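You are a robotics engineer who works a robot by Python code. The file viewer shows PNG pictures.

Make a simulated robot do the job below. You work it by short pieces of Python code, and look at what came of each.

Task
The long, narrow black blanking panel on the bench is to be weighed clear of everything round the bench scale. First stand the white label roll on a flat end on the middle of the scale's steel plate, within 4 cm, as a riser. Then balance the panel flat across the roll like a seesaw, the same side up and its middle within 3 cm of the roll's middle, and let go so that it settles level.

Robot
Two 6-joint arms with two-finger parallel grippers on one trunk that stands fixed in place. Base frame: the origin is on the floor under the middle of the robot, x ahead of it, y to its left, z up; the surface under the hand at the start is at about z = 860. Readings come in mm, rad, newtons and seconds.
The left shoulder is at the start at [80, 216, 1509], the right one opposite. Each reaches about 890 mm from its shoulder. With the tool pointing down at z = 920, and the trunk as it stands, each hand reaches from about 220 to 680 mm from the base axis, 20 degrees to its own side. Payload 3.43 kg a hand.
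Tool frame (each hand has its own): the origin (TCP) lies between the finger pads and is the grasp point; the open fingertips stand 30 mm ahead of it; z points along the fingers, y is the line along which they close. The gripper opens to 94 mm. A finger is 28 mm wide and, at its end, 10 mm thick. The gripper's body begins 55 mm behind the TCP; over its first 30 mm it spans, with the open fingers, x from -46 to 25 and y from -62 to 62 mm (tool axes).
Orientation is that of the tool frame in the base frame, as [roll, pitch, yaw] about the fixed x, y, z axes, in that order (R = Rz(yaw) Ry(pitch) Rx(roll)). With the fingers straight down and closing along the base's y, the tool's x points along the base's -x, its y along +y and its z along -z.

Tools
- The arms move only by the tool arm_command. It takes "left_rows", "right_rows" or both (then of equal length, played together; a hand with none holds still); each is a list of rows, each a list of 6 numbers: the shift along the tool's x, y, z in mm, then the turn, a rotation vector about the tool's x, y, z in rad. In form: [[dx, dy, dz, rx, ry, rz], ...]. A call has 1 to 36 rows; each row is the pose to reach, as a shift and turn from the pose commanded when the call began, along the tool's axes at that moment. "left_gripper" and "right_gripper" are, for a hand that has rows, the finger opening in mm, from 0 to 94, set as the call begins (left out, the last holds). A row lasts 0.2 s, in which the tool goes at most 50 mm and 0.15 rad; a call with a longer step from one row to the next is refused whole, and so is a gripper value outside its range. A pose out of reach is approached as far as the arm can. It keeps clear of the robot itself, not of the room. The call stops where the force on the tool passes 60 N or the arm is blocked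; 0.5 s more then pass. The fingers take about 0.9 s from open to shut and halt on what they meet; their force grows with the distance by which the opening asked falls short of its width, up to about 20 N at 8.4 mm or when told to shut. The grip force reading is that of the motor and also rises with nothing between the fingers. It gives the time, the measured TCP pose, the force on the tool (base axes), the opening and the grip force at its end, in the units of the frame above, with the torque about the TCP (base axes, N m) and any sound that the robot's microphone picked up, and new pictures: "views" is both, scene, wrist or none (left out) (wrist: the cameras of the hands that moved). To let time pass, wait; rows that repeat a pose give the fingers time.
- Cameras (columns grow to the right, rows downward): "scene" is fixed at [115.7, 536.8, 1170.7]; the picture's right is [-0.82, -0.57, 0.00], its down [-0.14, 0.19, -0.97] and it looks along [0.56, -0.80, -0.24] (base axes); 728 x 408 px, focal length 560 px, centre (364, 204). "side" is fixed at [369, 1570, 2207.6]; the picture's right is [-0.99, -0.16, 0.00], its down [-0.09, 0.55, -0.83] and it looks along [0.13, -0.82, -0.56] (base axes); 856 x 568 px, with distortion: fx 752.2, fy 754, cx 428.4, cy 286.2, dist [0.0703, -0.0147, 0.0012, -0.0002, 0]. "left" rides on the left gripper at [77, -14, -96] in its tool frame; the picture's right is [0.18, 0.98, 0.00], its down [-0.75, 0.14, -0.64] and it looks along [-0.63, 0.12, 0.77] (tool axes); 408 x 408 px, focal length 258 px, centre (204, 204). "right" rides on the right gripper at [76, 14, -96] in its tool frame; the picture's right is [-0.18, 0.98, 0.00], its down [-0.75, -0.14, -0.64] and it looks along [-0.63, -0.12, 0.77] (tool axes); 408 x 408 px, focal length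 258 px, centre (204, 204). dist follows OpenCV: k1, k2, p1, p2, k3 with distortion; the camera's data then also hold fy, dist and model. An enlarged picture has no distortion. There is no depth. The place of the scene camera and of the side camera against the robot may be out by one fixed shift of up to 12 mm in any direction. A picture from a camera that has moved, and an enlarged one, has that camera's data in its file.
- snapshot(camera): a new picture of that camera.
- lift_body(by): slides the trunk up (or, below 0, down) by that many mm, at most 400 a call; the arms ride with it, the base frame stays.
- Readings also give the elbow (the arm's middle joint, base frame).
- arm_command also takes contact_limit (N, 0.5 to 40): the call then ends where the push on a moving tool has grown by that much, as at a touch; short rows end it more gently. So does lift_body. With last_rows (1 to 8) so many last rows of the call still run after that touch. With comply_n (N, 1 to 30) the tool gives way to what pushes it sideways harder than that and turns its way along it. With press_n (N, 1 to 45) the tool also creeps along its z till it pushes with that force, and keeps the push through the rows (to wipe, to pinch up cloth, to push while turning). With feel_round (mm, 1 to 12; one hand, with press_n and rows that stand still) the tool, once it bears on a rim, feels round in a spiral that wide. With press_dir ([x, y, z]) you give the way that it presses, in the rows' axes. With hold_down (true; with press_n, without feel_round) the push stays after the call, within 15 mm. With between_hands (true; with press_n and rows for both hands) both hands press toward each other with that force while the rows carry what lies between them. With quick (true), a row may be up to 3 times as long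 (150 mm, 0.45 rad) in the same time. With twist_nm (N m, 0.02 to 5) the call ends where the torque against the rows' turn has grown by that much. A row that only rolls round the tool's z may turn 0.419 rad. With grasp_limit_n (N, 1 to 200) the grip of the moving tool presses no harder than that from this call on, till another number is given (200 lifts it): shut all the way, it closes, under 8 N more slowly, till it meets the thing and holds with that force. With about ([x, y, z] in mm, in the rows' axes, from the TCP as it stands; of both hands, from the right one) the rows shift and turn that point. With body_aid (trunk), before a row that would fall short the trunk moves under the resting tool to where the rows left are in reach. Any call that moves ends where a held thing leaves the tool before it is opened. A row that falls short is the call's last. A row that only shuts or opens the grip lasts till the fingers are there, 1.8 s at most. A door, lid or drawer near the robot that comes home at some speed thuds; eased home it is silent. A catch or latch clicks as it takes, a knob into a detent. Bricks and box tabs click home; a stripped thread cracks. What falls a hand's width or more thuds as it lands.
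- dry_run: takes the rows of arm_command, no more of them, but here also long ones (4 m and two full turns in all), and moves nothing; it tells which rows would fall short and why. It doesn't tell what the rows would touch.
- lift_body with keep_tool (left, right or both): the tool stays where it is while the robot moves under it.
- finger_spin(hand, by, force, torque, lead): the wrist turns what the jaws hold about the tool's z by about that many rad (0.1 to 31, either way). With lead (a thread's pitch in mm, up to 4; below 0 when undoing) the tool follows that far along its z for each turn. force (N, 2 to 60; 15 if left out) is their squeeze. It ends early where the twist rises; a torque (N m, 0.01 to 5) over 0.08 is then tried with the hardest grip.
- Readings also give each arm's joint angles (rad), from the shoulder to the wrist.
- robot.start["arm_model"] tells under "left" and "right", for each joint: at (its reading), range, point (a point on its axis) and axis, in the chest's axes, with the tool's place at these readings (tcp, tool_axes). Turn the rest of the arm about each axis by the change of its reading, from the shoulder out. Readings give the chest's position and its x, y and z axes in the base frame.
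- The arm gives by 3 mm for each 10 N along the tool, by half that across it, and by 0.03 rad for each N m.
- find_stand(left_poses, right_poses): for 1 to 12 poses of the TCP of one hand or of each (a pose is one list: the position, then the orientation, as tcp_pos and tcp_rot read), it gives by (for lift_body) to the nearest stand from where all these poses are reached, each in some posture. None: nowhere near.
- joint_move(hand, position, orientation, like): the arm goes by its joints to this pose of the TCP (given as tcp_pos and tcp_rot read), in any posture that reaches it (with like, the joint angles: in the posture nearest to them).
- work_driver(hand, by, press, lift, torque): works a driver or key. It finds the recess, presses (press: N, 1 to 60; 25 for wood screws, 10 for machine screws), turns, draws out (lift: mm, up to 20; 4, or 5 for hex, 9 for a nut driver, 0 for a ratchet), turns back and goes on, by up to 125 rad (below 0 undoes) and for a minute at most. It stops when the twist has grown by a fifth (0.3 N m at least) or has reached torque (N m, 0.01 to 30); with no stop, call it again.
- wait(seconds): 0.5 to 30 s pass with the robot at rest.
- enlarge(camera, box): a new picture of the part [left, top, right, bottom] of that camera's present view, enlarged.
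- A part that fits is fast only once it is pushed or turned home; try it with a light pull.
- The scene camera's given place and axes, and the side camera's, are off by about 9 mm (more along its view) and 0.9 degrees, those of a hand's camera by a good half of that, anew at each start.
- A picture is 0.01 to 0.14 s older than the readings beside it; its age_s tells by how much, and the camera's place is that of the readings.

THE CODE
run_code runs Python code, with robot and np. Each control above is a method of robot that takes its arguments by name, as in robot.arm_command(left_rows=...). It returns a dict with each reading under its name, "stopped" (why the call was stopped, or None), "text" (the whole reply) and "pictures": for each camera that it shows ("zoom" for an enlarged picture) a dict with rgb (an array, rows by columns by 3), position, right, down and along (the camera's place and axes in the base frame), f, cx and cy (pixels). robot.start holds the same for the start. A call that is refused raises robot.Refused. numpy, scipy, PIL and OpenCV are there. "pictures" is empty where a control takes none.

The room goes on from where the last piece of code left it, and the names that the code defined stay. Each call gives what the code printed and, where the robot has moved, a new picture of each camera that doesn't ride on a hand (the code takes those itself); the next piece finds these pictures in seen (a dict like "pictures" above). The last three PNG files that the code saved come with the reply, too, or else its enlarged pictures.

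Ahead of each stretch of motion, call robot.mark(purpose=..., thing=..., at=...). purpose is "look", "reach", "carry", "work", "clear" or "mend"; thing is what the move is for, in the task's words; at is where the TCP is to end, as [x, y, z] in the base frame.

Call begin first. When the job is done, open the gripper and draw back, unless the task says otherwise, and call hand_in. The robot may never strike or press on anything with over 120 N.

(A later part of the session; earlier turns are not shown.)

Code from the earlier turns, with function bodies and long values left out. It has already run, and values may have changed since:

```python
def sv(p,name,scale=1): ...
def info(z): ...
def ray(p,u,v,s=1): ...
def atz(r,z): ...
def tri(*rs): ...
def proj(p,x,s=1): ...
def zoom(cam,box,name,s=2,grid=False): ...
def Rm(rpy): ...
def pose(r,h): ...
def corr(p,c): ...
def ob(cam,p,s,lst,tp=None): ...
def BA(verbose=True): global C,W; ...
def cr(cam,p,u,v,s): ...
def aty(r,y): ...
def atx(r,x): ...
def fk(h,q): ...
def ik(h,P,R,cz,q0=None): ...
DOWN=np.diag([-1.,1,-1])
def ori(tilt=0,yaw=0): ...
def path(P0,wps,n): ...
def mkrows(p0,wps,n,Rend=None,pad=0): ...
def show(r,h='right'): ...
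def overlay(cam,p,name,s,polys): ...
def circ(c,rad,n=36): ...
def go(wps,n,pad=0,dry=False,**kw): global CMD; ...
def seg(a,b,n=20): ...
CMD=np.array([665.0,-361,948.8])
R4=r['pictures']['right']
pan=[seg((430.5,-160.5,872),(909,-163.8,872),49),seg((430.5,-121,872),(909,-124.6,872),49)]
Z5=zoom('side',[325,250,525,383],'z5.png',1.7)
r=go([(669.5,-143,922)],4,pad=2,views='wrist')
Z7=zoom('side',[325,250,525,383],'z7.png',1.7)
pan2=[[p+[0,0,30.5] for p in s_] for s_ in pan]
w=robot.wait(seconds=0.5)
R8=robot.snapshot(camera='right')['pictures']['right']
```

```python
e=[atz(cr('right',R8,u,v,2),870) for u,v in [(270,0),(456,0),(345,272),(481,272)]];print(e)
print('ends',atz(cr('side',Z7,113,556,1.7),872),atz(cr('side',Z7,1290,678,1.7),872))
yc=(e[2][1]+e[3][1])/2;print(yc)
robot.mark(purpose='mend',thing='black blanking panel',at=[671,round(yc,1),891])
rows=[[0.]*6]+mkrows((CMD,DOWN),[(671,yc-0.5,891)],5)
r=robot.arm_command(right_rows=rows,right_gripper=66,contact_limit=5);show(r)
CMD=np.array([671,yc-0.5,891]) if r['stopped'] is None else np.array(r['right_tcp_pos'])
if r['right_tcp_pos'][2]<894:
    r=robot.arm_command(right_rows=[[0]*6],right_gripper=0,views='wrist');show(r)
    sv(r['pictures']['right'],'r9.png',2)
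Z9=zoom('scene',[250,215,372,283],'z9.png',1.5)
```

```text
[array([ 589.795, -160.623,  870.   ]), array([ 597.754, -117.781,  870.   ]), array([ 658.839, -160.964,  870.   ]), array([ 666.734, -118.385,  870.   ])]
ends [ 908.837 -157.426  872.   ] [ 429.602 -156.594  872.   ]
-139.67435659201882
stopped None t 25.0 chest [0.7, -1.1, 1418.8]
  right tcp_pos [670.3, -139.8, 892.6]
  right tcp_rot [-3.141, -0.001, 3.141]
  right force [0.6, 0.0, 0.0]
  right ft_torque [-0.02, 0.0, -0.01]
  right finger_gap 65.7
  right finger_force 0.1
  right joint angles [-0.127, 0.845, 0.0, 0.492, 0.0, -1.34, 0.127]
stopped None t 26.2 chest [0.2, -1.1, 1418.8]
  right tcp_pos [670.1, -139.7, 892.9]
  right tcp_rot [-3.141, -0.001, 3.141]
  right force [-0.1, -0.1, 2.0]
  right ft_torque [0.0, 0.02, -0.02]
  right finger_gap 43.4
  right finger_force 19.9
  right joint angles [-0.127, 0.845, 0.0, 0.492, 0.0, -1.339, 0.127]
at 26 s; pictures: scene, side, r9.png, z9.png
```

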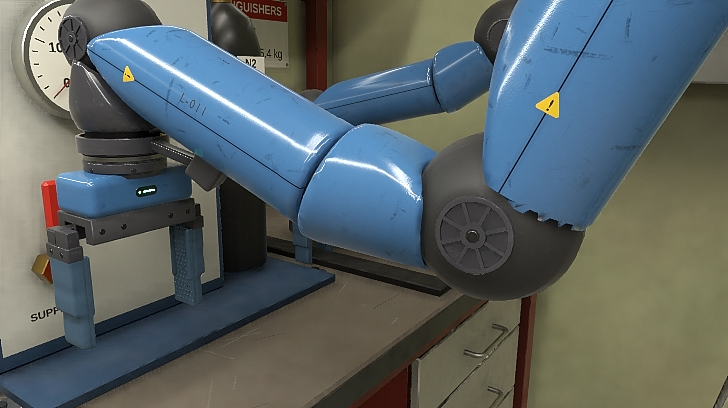

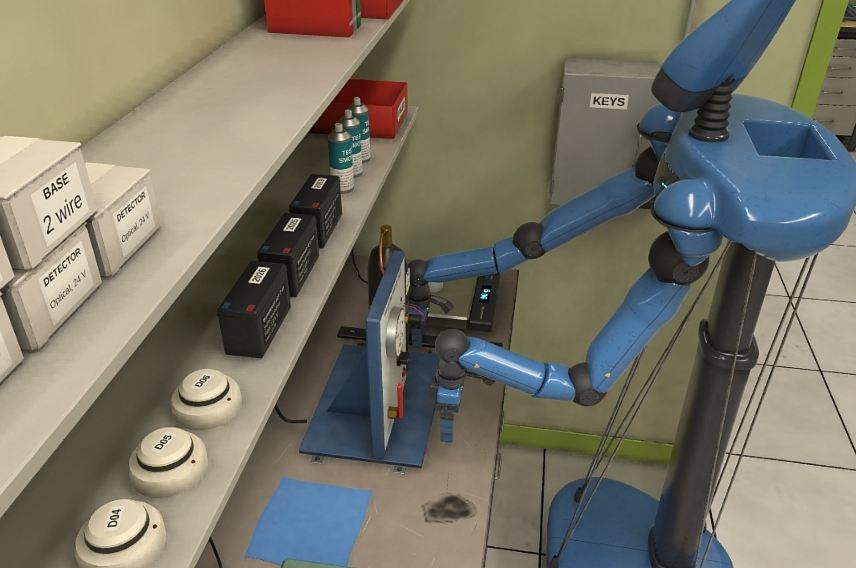

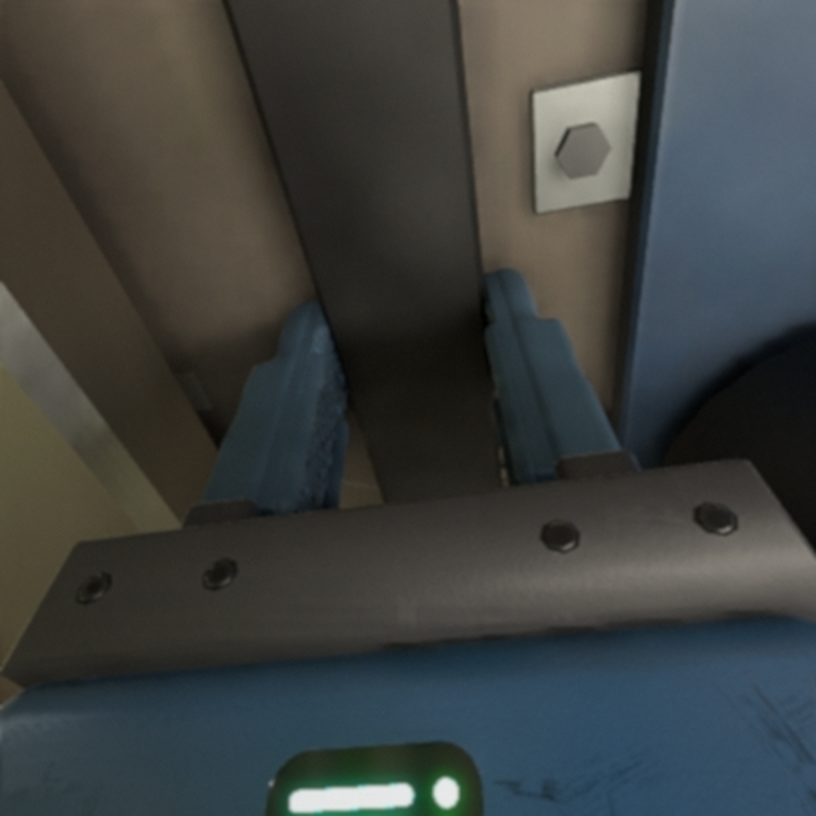

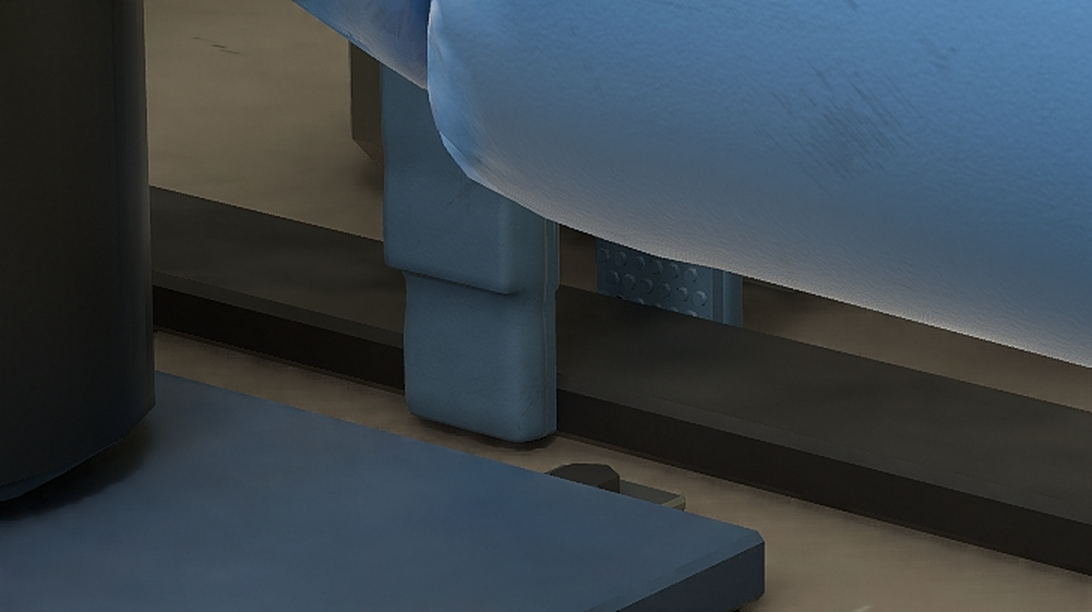

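```python
robot.mark(purpose='carry',thing='black blanking panel',at=[664,-360,983])
r=go([(670,CMD[1],915)],6,pad=2,views='wrist');show(r);print(r.get('right_mean force'))
Z10=zoom('side',[325,250,525,383],'z10.png',1.7)
pan2=[[p+[-0.5,3,22] for p in s_] for s_ in pan]
overlay('side',Z10,'z10.png',1.7,pan2);overlay('right',r['pictures']['right'],'r10.png',2,pan2)
```

```text
stopped None t 28.0 chest [0.7, -1.3, 1418.8]
  right tcp_pos [670.5, -138.3, 915.8]
  right tcp_rot [-3.141, -0.003, 3.141]
  right force [-0.1, -0.4, -1.1]
  right ft_torque [0.01, -0.02, 0.02]
  right finger_gap 43.4
  right finger_force 20.2
  right joint angles [-0.127, 0.784, 0.0, 0.691, 0.0, -1.477, 0.129]
[0.22, -0.24, -0.95]
at 28 s; pictures: scene, side, z10.png, r10.png
```

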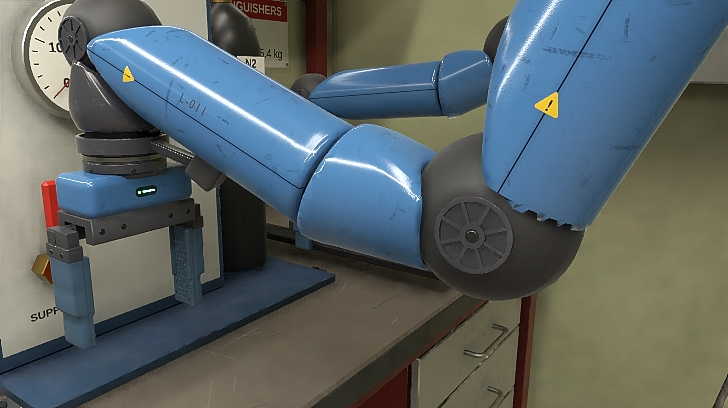

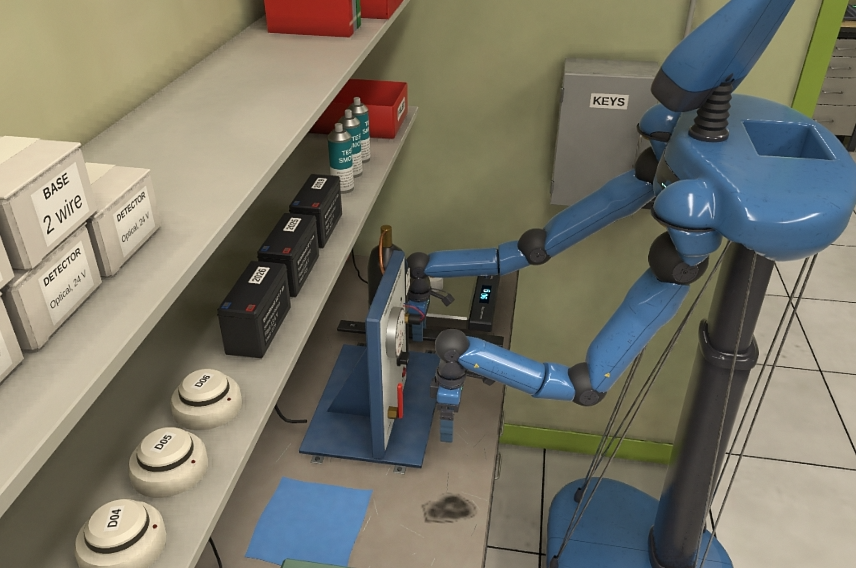

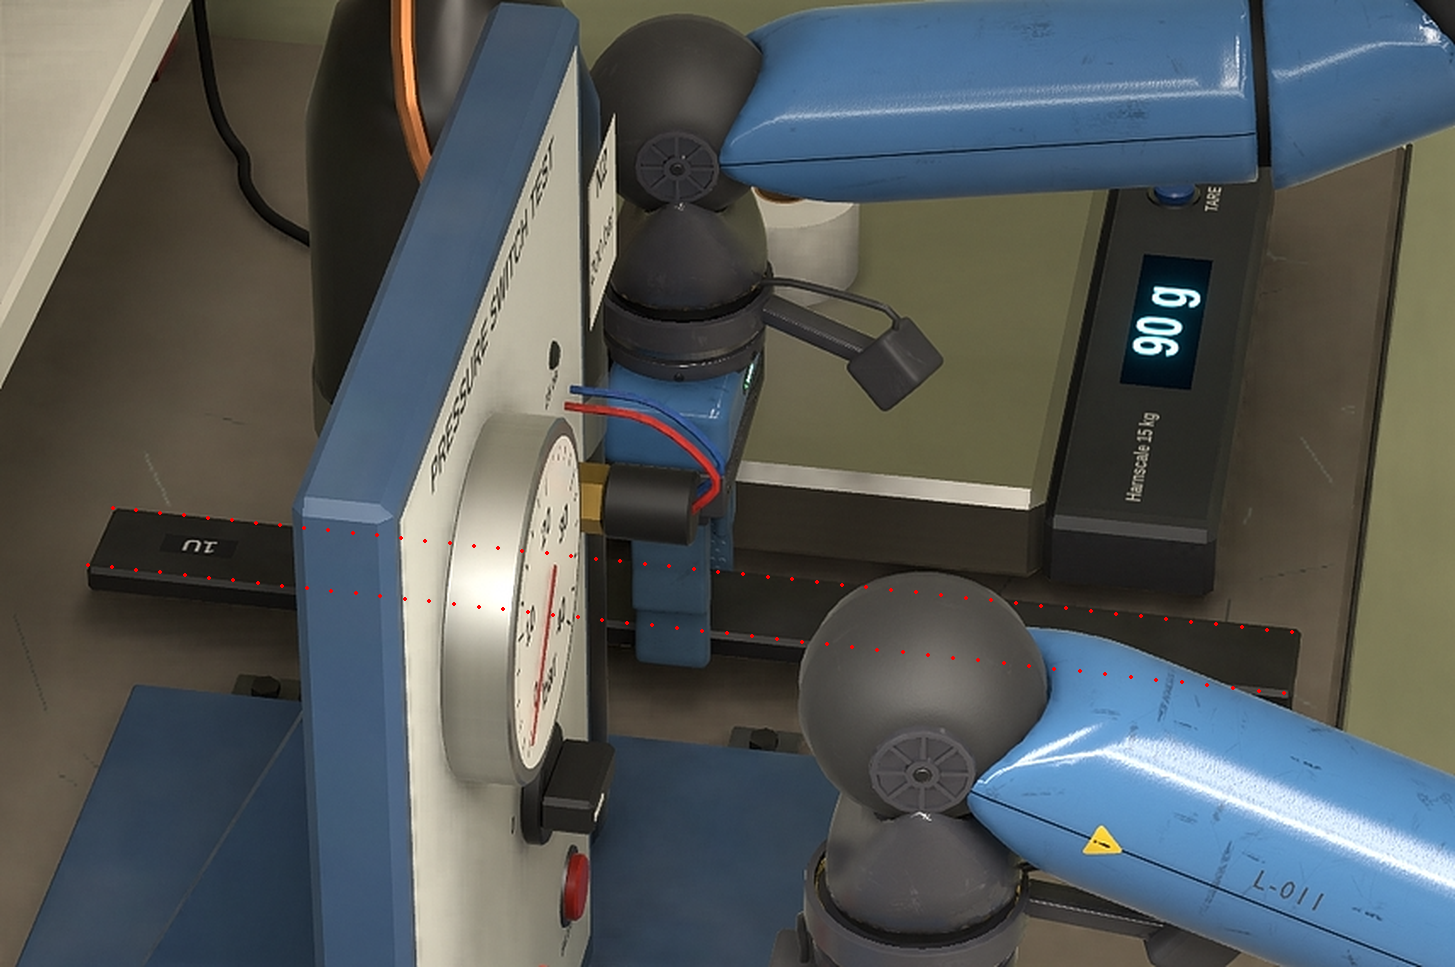

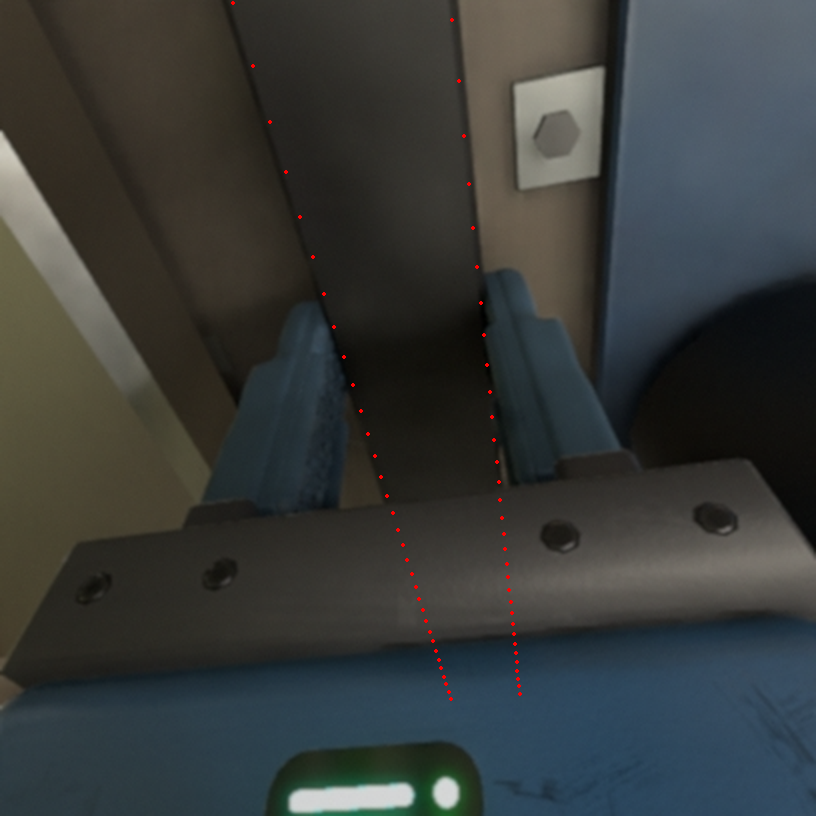

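```python
robot.mark(purpose='carry',thing='black blanking panel',at=[664.5,-360.5,983])
wp=[(669,-156,972),(667,-235,1002),(665,-335,1001),(664.5,-361,992)]
print(go(wp,16,dry=True))
r=go(wp,16,views='wrist');show(r)
Z11=zoom('side',[330,220,530,353],'z11.png',1.7)
d=np.array(r['right_tcp_pos'])-[670.5,-138.3,915.8]
pan3=[[p+d for p in s_] for s_ in pan2]
overlay('side',Z11,'z11.png',1.7,pan3);overlay('right',r['pictures']['right'],'r11.png',2,pan3+[circ((664,-360,950.5),31.7)])
```

```text
every row is in reach
stopped None t 31.5 chest [0.7, -1.4, 1418.8]
  right tcp_pos [665.5, -361.2, 992.5]
  right tcp_rot [-3.141, -0.001, 3.141]
  right force [-0.2, 0.5, -0.9]
  right ft_torque [0.0, 0.02, 0.0]
  right finger_gap 43.4
  right finger_force 19.9
  right joint angles [0.244, 0.789, 0.0, 0.925, 0.0, -1.714, -0.244]
at 32 s; pictures: scene, side, z11.png, r11.png
```

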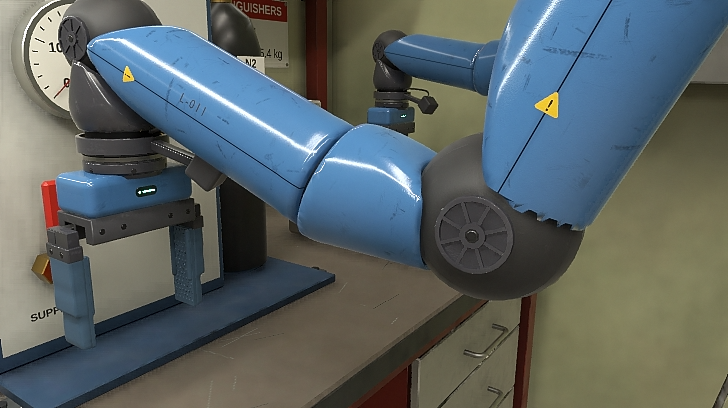

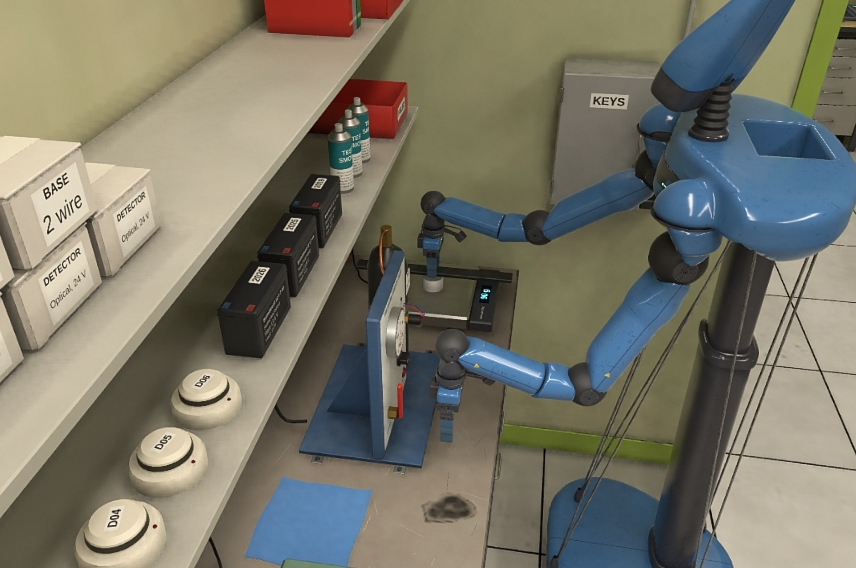

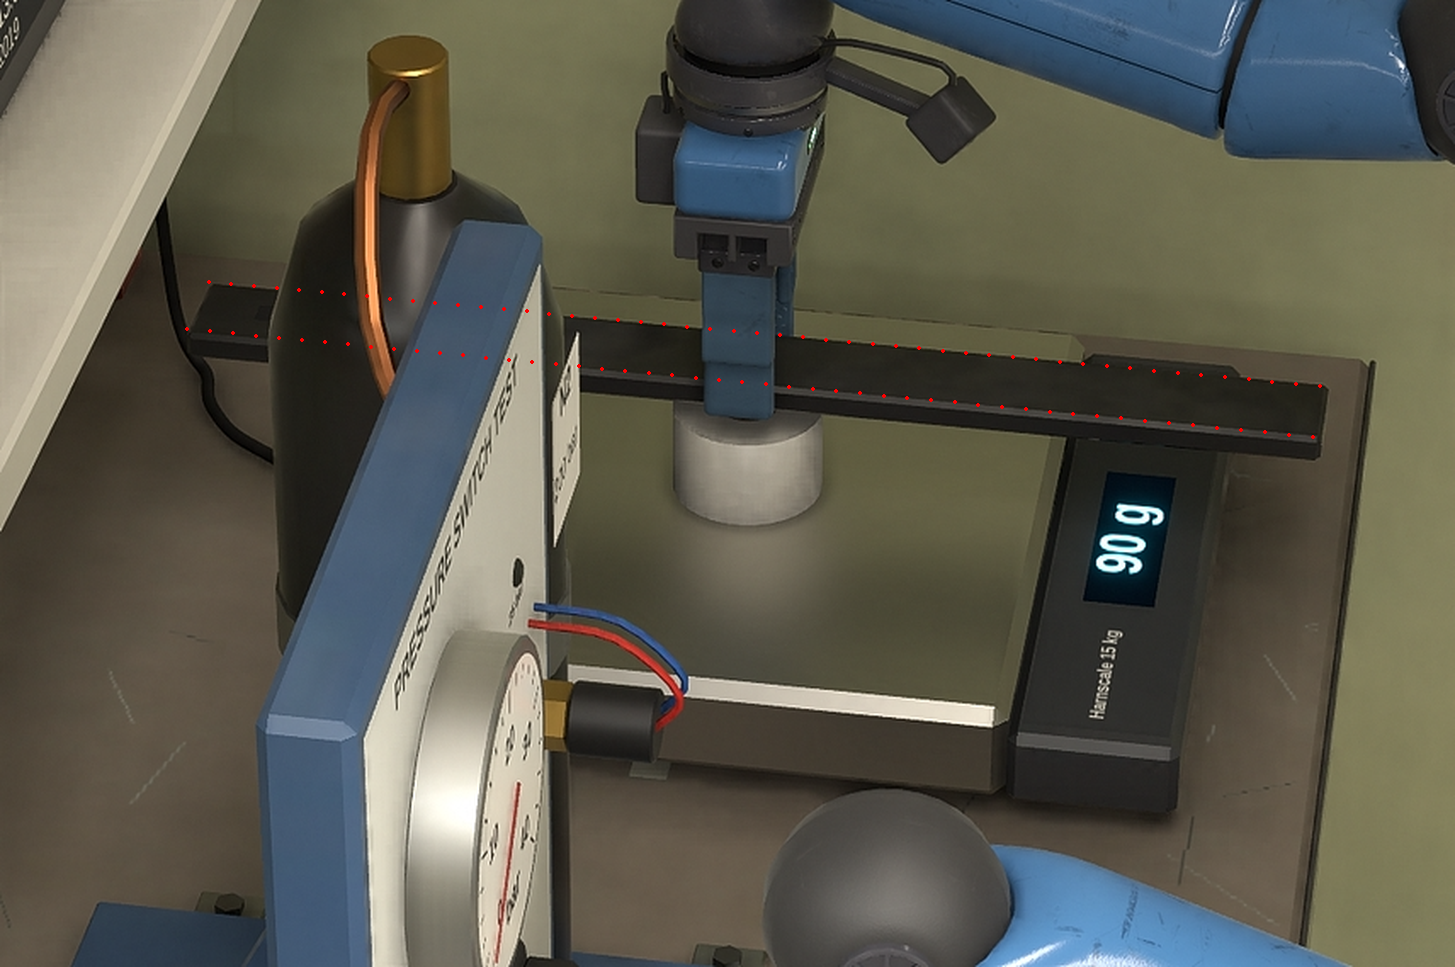

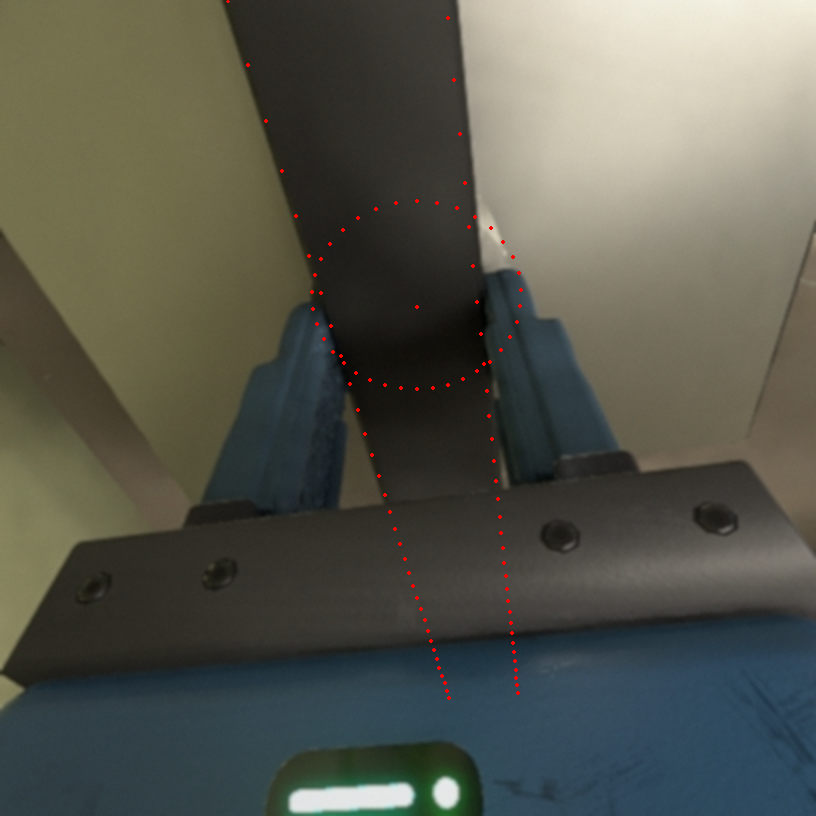

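```python
robot.mark(purpose='carry',thing='black blanking panel',at=[665,-361,983])
r=robot.arm_command(right_rows=[[0,0,float(d),0,0,0] for d in (3,5.5,7,8,9,10,11,12,13,14,15)],contact_limit=3,views='wrist');show(r)
Z12=zoom('side',[385,240,528,335],'z12.png',1.7);sv(r['pictures']['right'],'r12.png',2)
```

```text
stopped stopped in row 9 (right hand): the force on the tool changed by as much as was asked; the commanded pose now lies on the row's line, as far along as the tool got t 33.9 chest [0.8, -1.3, 1418.7]
  right tcp_pos [665.5, -361.0, 981.2]
  right tcp_rot [-3.141, -0.003, 3.141]
  right force [0.5, -0.2, -1.0]
  right ft_torque [0.03, -0.05, 0.02]
  right finger_gap 43.4
  right finger_force 20.4
  right joint angles [0.243, 0.789, 0.0, 0.888, 0.0, -1.681, -0.243]
at 34 s; pictures: scene, side, z12.png, r12.png
```

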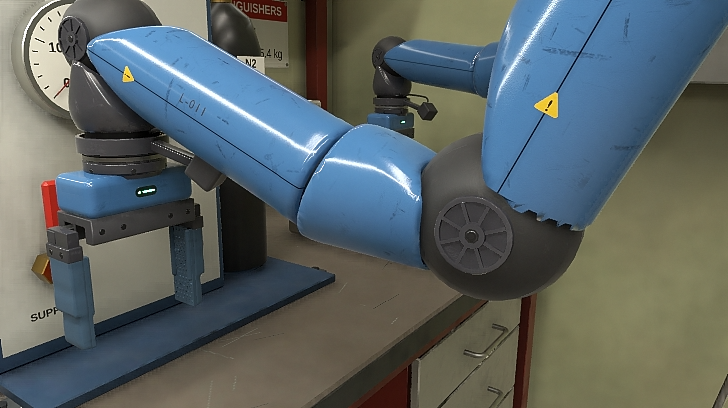

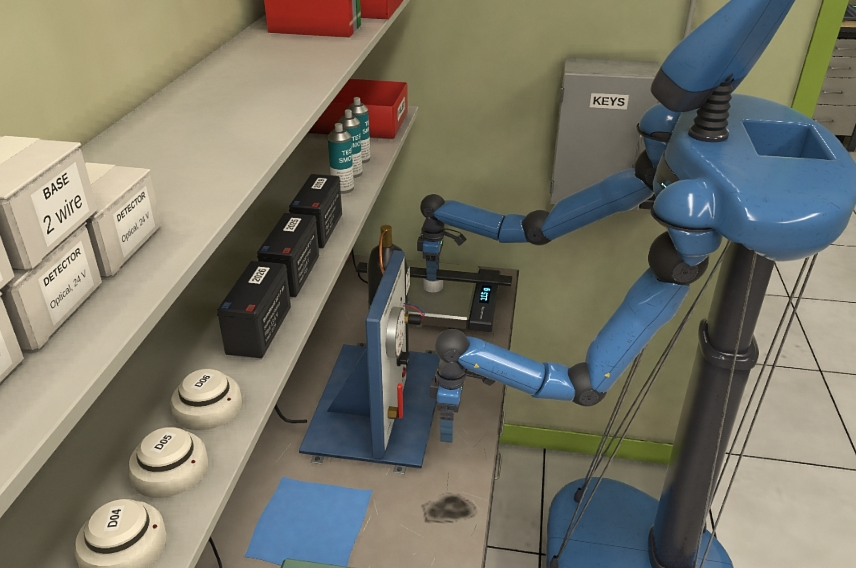

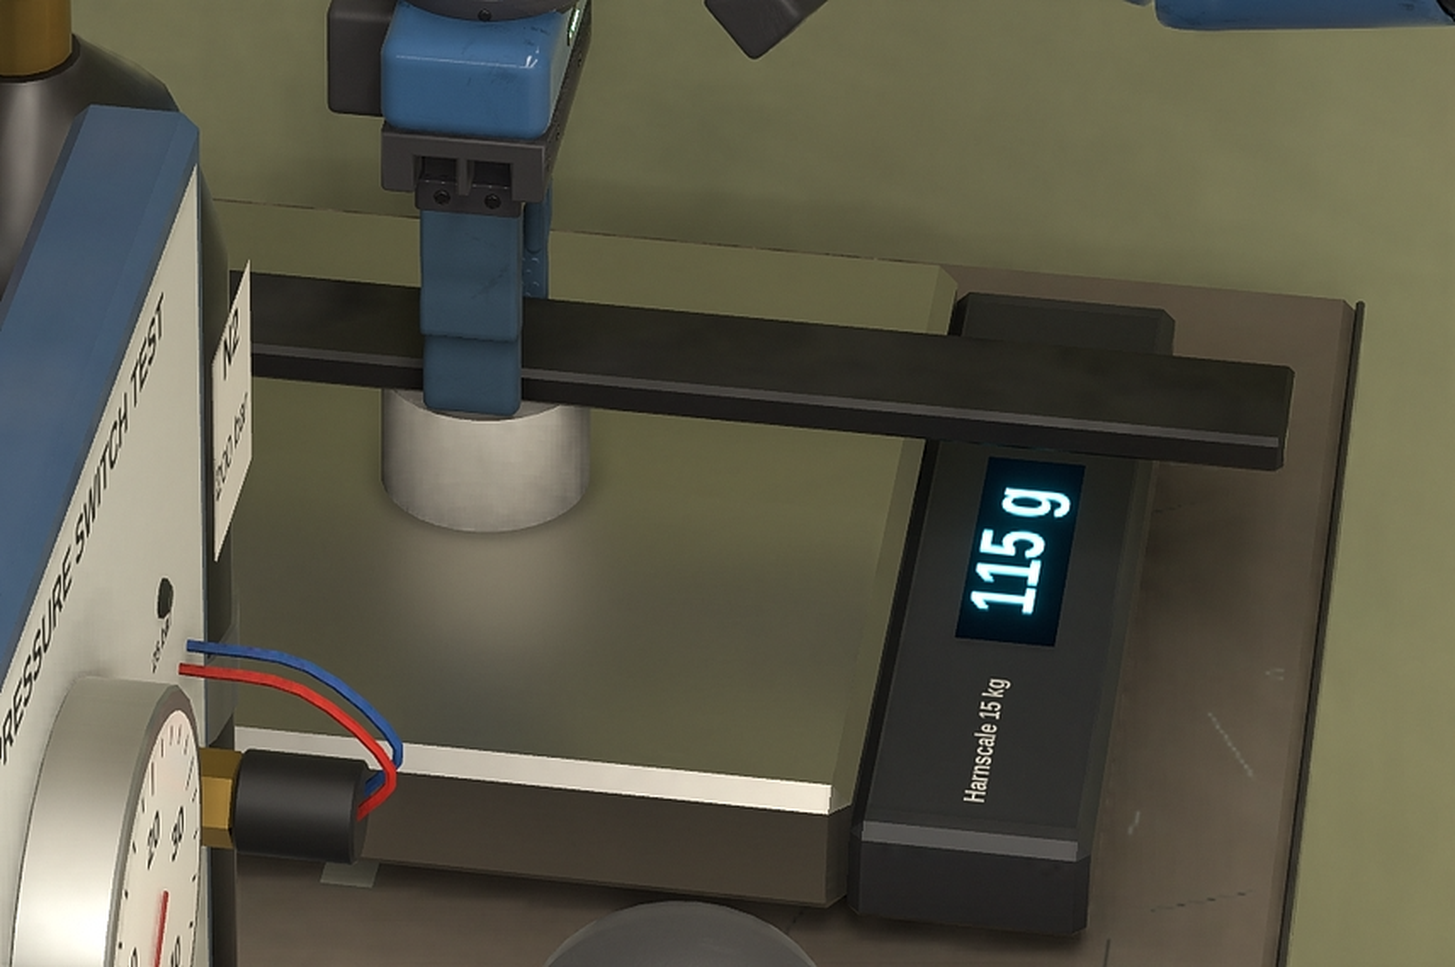

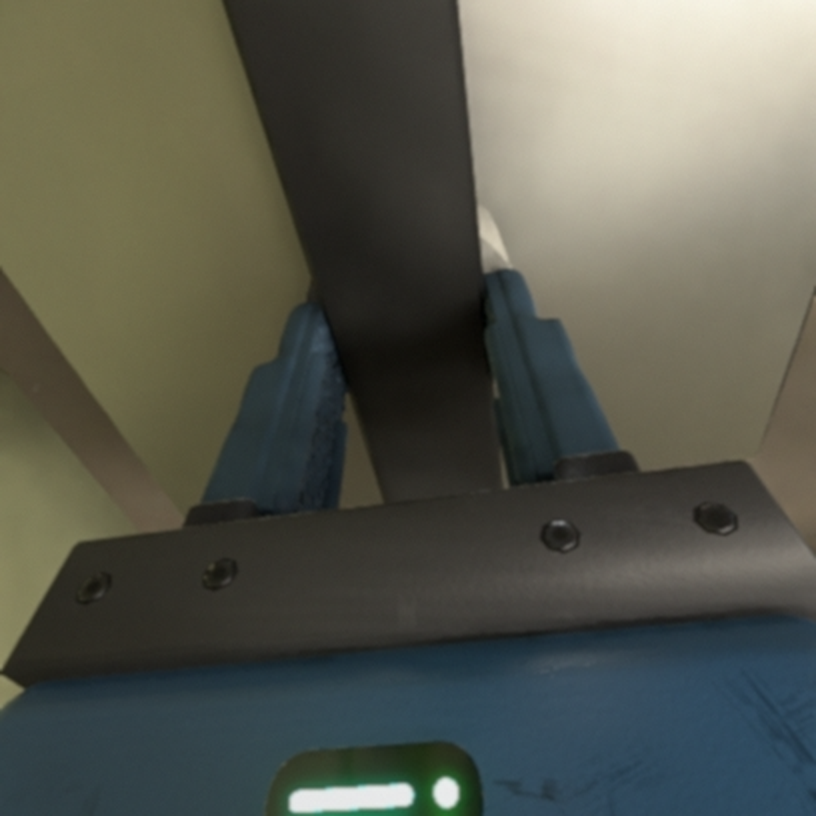

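```python
robot.mark(purpose='clear',thing='black blanking panel',at=[665,-361,1071])
r=robot.arm_command(right_rows=[[0]*6],right_gripper=85);show(r)
assert r['right_finger_gap']>75
r=robot.lift_body(by=90);print(r['text'])
Z13=zoom('side',[330,220,530,353],'z13.png',1.7)
Z14=zoom('scene',[260,120,560,288],'z14.png',2)
R13=robot.snapshot(camera='right')['pictures']['right'];sv(R13,'r13.png',2)
```

```text
stopped None t 35.0 chest [0.5, -1.2, 1418.8]
  right tcp_pos [665.2, -361.0, 981.4]
  right tcp_rot [-3.141, -0.001, 3.141]
  right force [-0.1, -0.6, -0.1]
  right ft_torque [-0.01, -0.03, 0.02]
  right finger_gap 84.9
  right finger_force 0.1
  right joint angles [0.243, 0.789, 0.0, 0.89, -0.002, -1.681, -0.243]
time_s: 36.7
left_tcp_pos: [523.4, 275.0, 1067.4]
left_tcp_rot: [-3.14, 0.002, -3.141]
left_force: [-0.1, 0.0, -0.3]
left_ft_torque: [0.02, 0.02, -0.02]
left_finger_gap: 94.2
left_finger_force: 0.0
left_joint angles: [0.134, 0.302, 0.0, 1.702, 0.0, -2.002, -0.134]
left_elbow: [220.4, 233.8, 1173.2]
right_tcp_pos: [664.6, -361.4, 1071.9]
right_tcp_rot: [-3.141, -0.001, 3.141]
right_force: [0.0, -0.2, 0.4]
right_ft_torque: [-0.01, 0.02, 0.02]
right_finger_gap: 84.9
right_finger_force: 0.1
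right_joint angles: [0.243, 0.787, 0.0, 0.89, 0.0, -1.679, -0.243]
right_elbow: [355.5, -284.7, 1278.1]
trunk travel left (down, up): [-840.0, 0.0]
chest position: [0.4, -0.7, 1507.9]
chest axes: [[1.0, 0.0, -0.0002], [0.0, 1.0, 0.0], [0.0002, 0.0, 1.0]]
at 37 s; pictures: scene, side, z13.png, z14.png, r13.png
```

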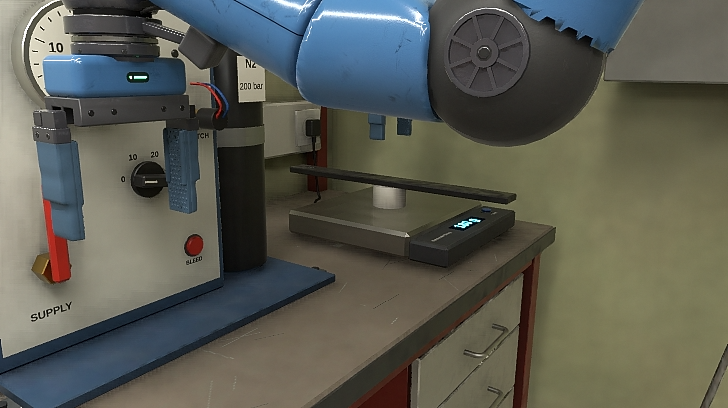

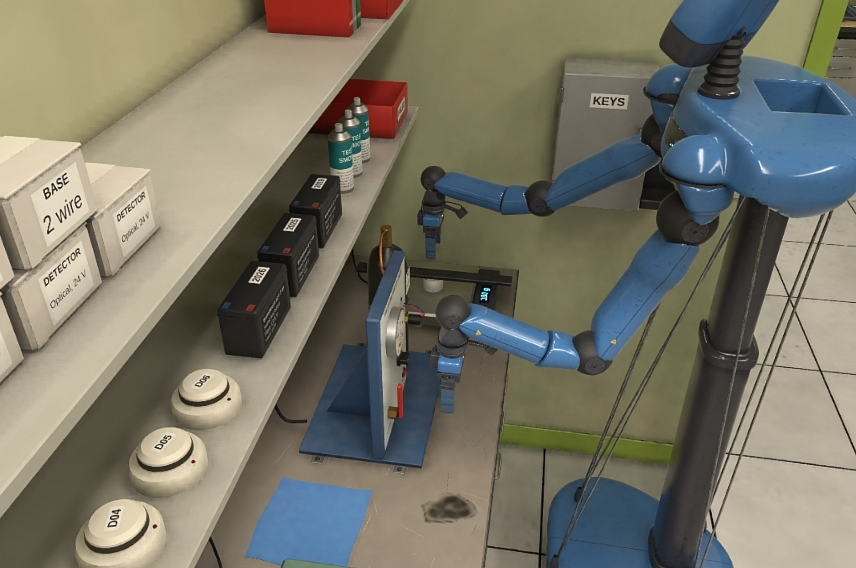

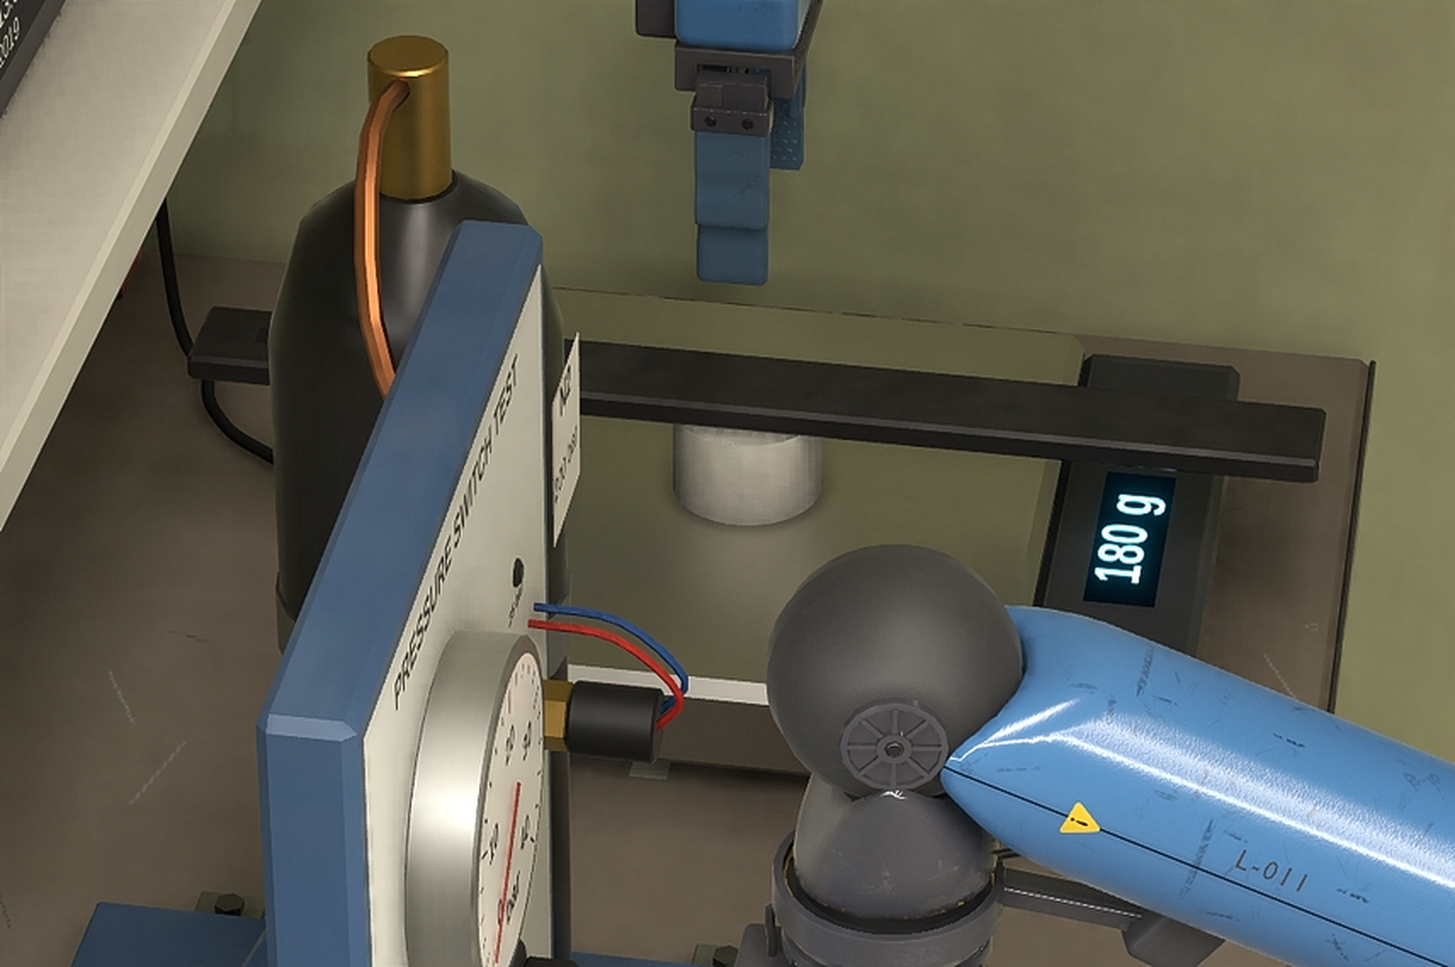

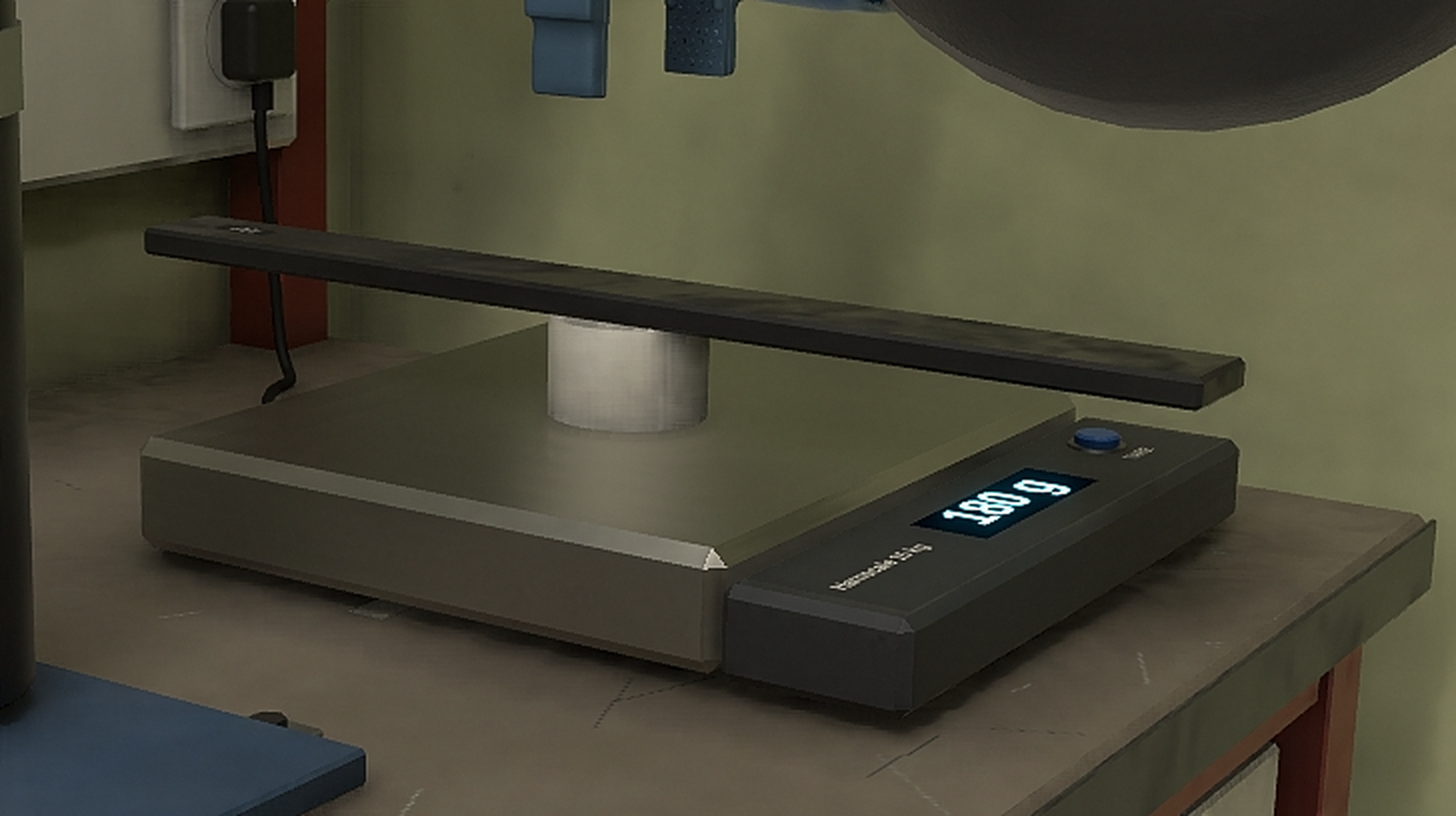

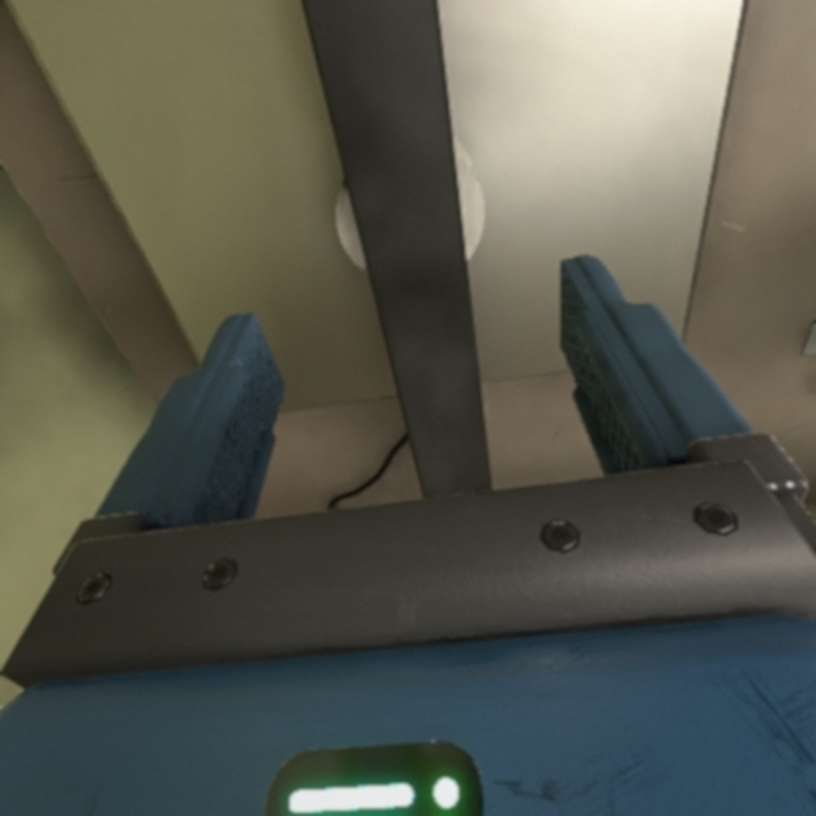

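```python
a=tri(cr('scene',Z14,146,252,2),cr('side',Z13,189,375,1.7));b=tri(cr('scene',Z14,1198,409,2),cr('side',Z13,1317,481,1.7))
c=tri(cr('scene',Z14,207,215,2),cr('side',Z13,212,307,1.7));d=tri(cr('scene',Z14,1240,357,2),cr('side',Z13,1323,409,1.7))
print(a,b,c,d)
print('panel middle',(a[0]+b[0]+c[0]+d[0])/4,'tilt deg',np.degrees(((a[0][2]+c[0][2])-(b[0][2]+d[0][2]))/2/480))
print('roll top middle',atz(cr('side',Z5,786,186,1.7),949),atz(cr('right',R4,414,298,2),949),'plate middle',np.mean([W[k] for k in('pNL','pNR','pFL','pFR')],axis=0))
robot.wait(seconds=2)
Z15=zoom('scene',[260,120,560,288],'z15.png',2)
```

```text
(array([ 903.5, -343.4,  948.4]), [0.3, 0.3]) (array([ 422.5, -338.2,  950.4]), [0.6, 0.6]) (array([ 902. , -382.2,  959.5]), [0.7, 0.7]) (array([ 423.1, -377.4,  961.2]), [0.2, 0.2])
panel middle [ 662.775 -360.3    954.875] tilt deg -0.22082748353999393
roll top middle [ 663.805 -360.206  949.   ] [ 663.007 -359.623  949.   ] plate middle [ 664.442 -360.022  908.268]
at 39 s; pictures: scene, side, z15.png
```

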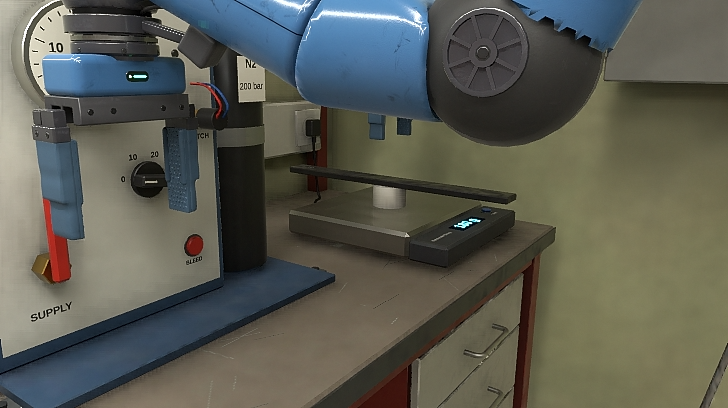

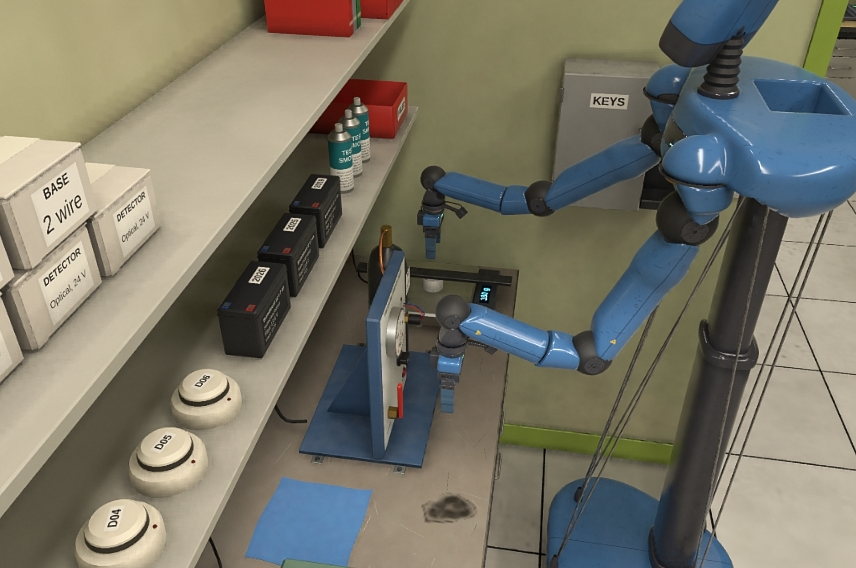

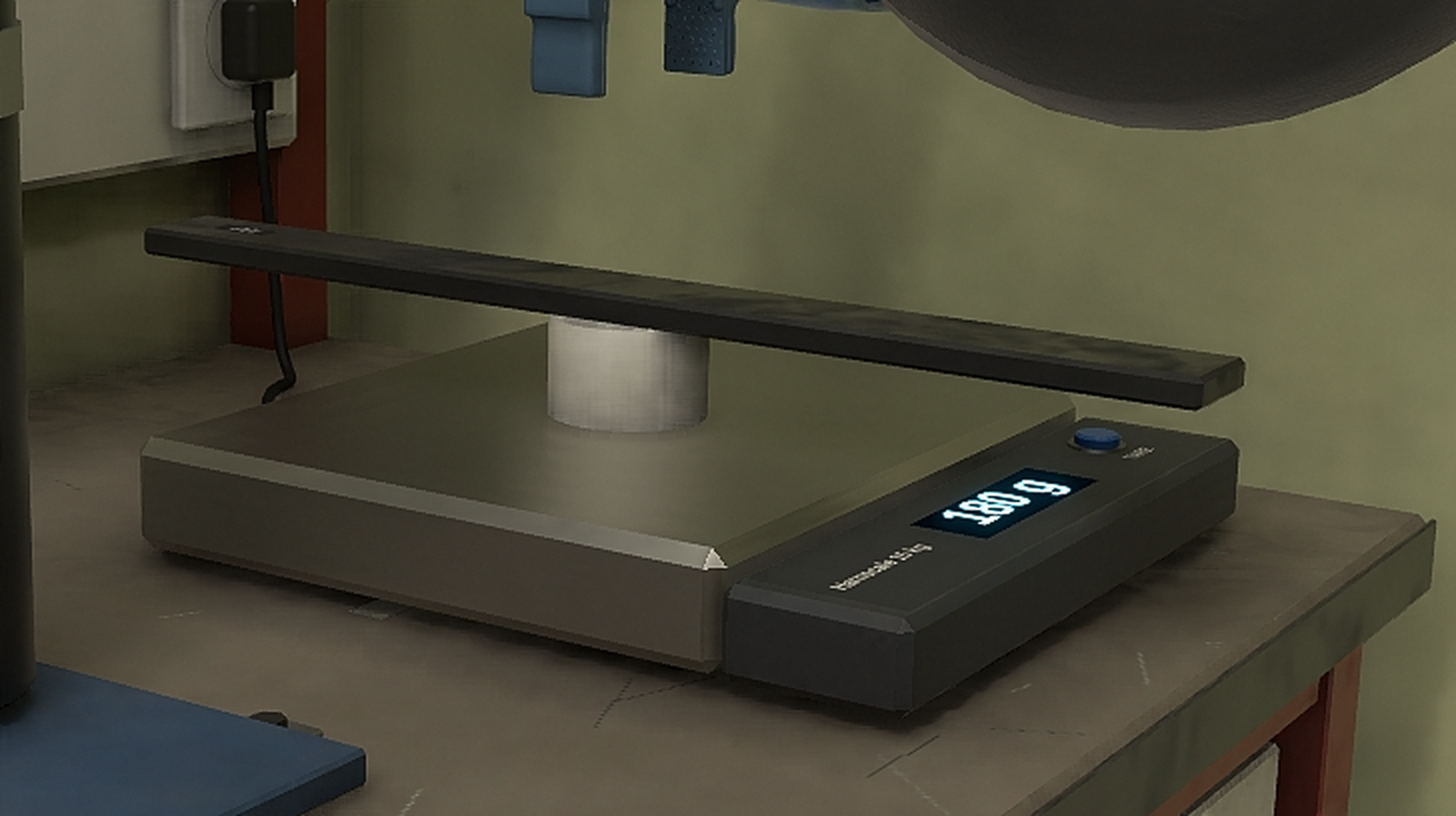

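Request:
hand_in()

```text
Handed in.
```

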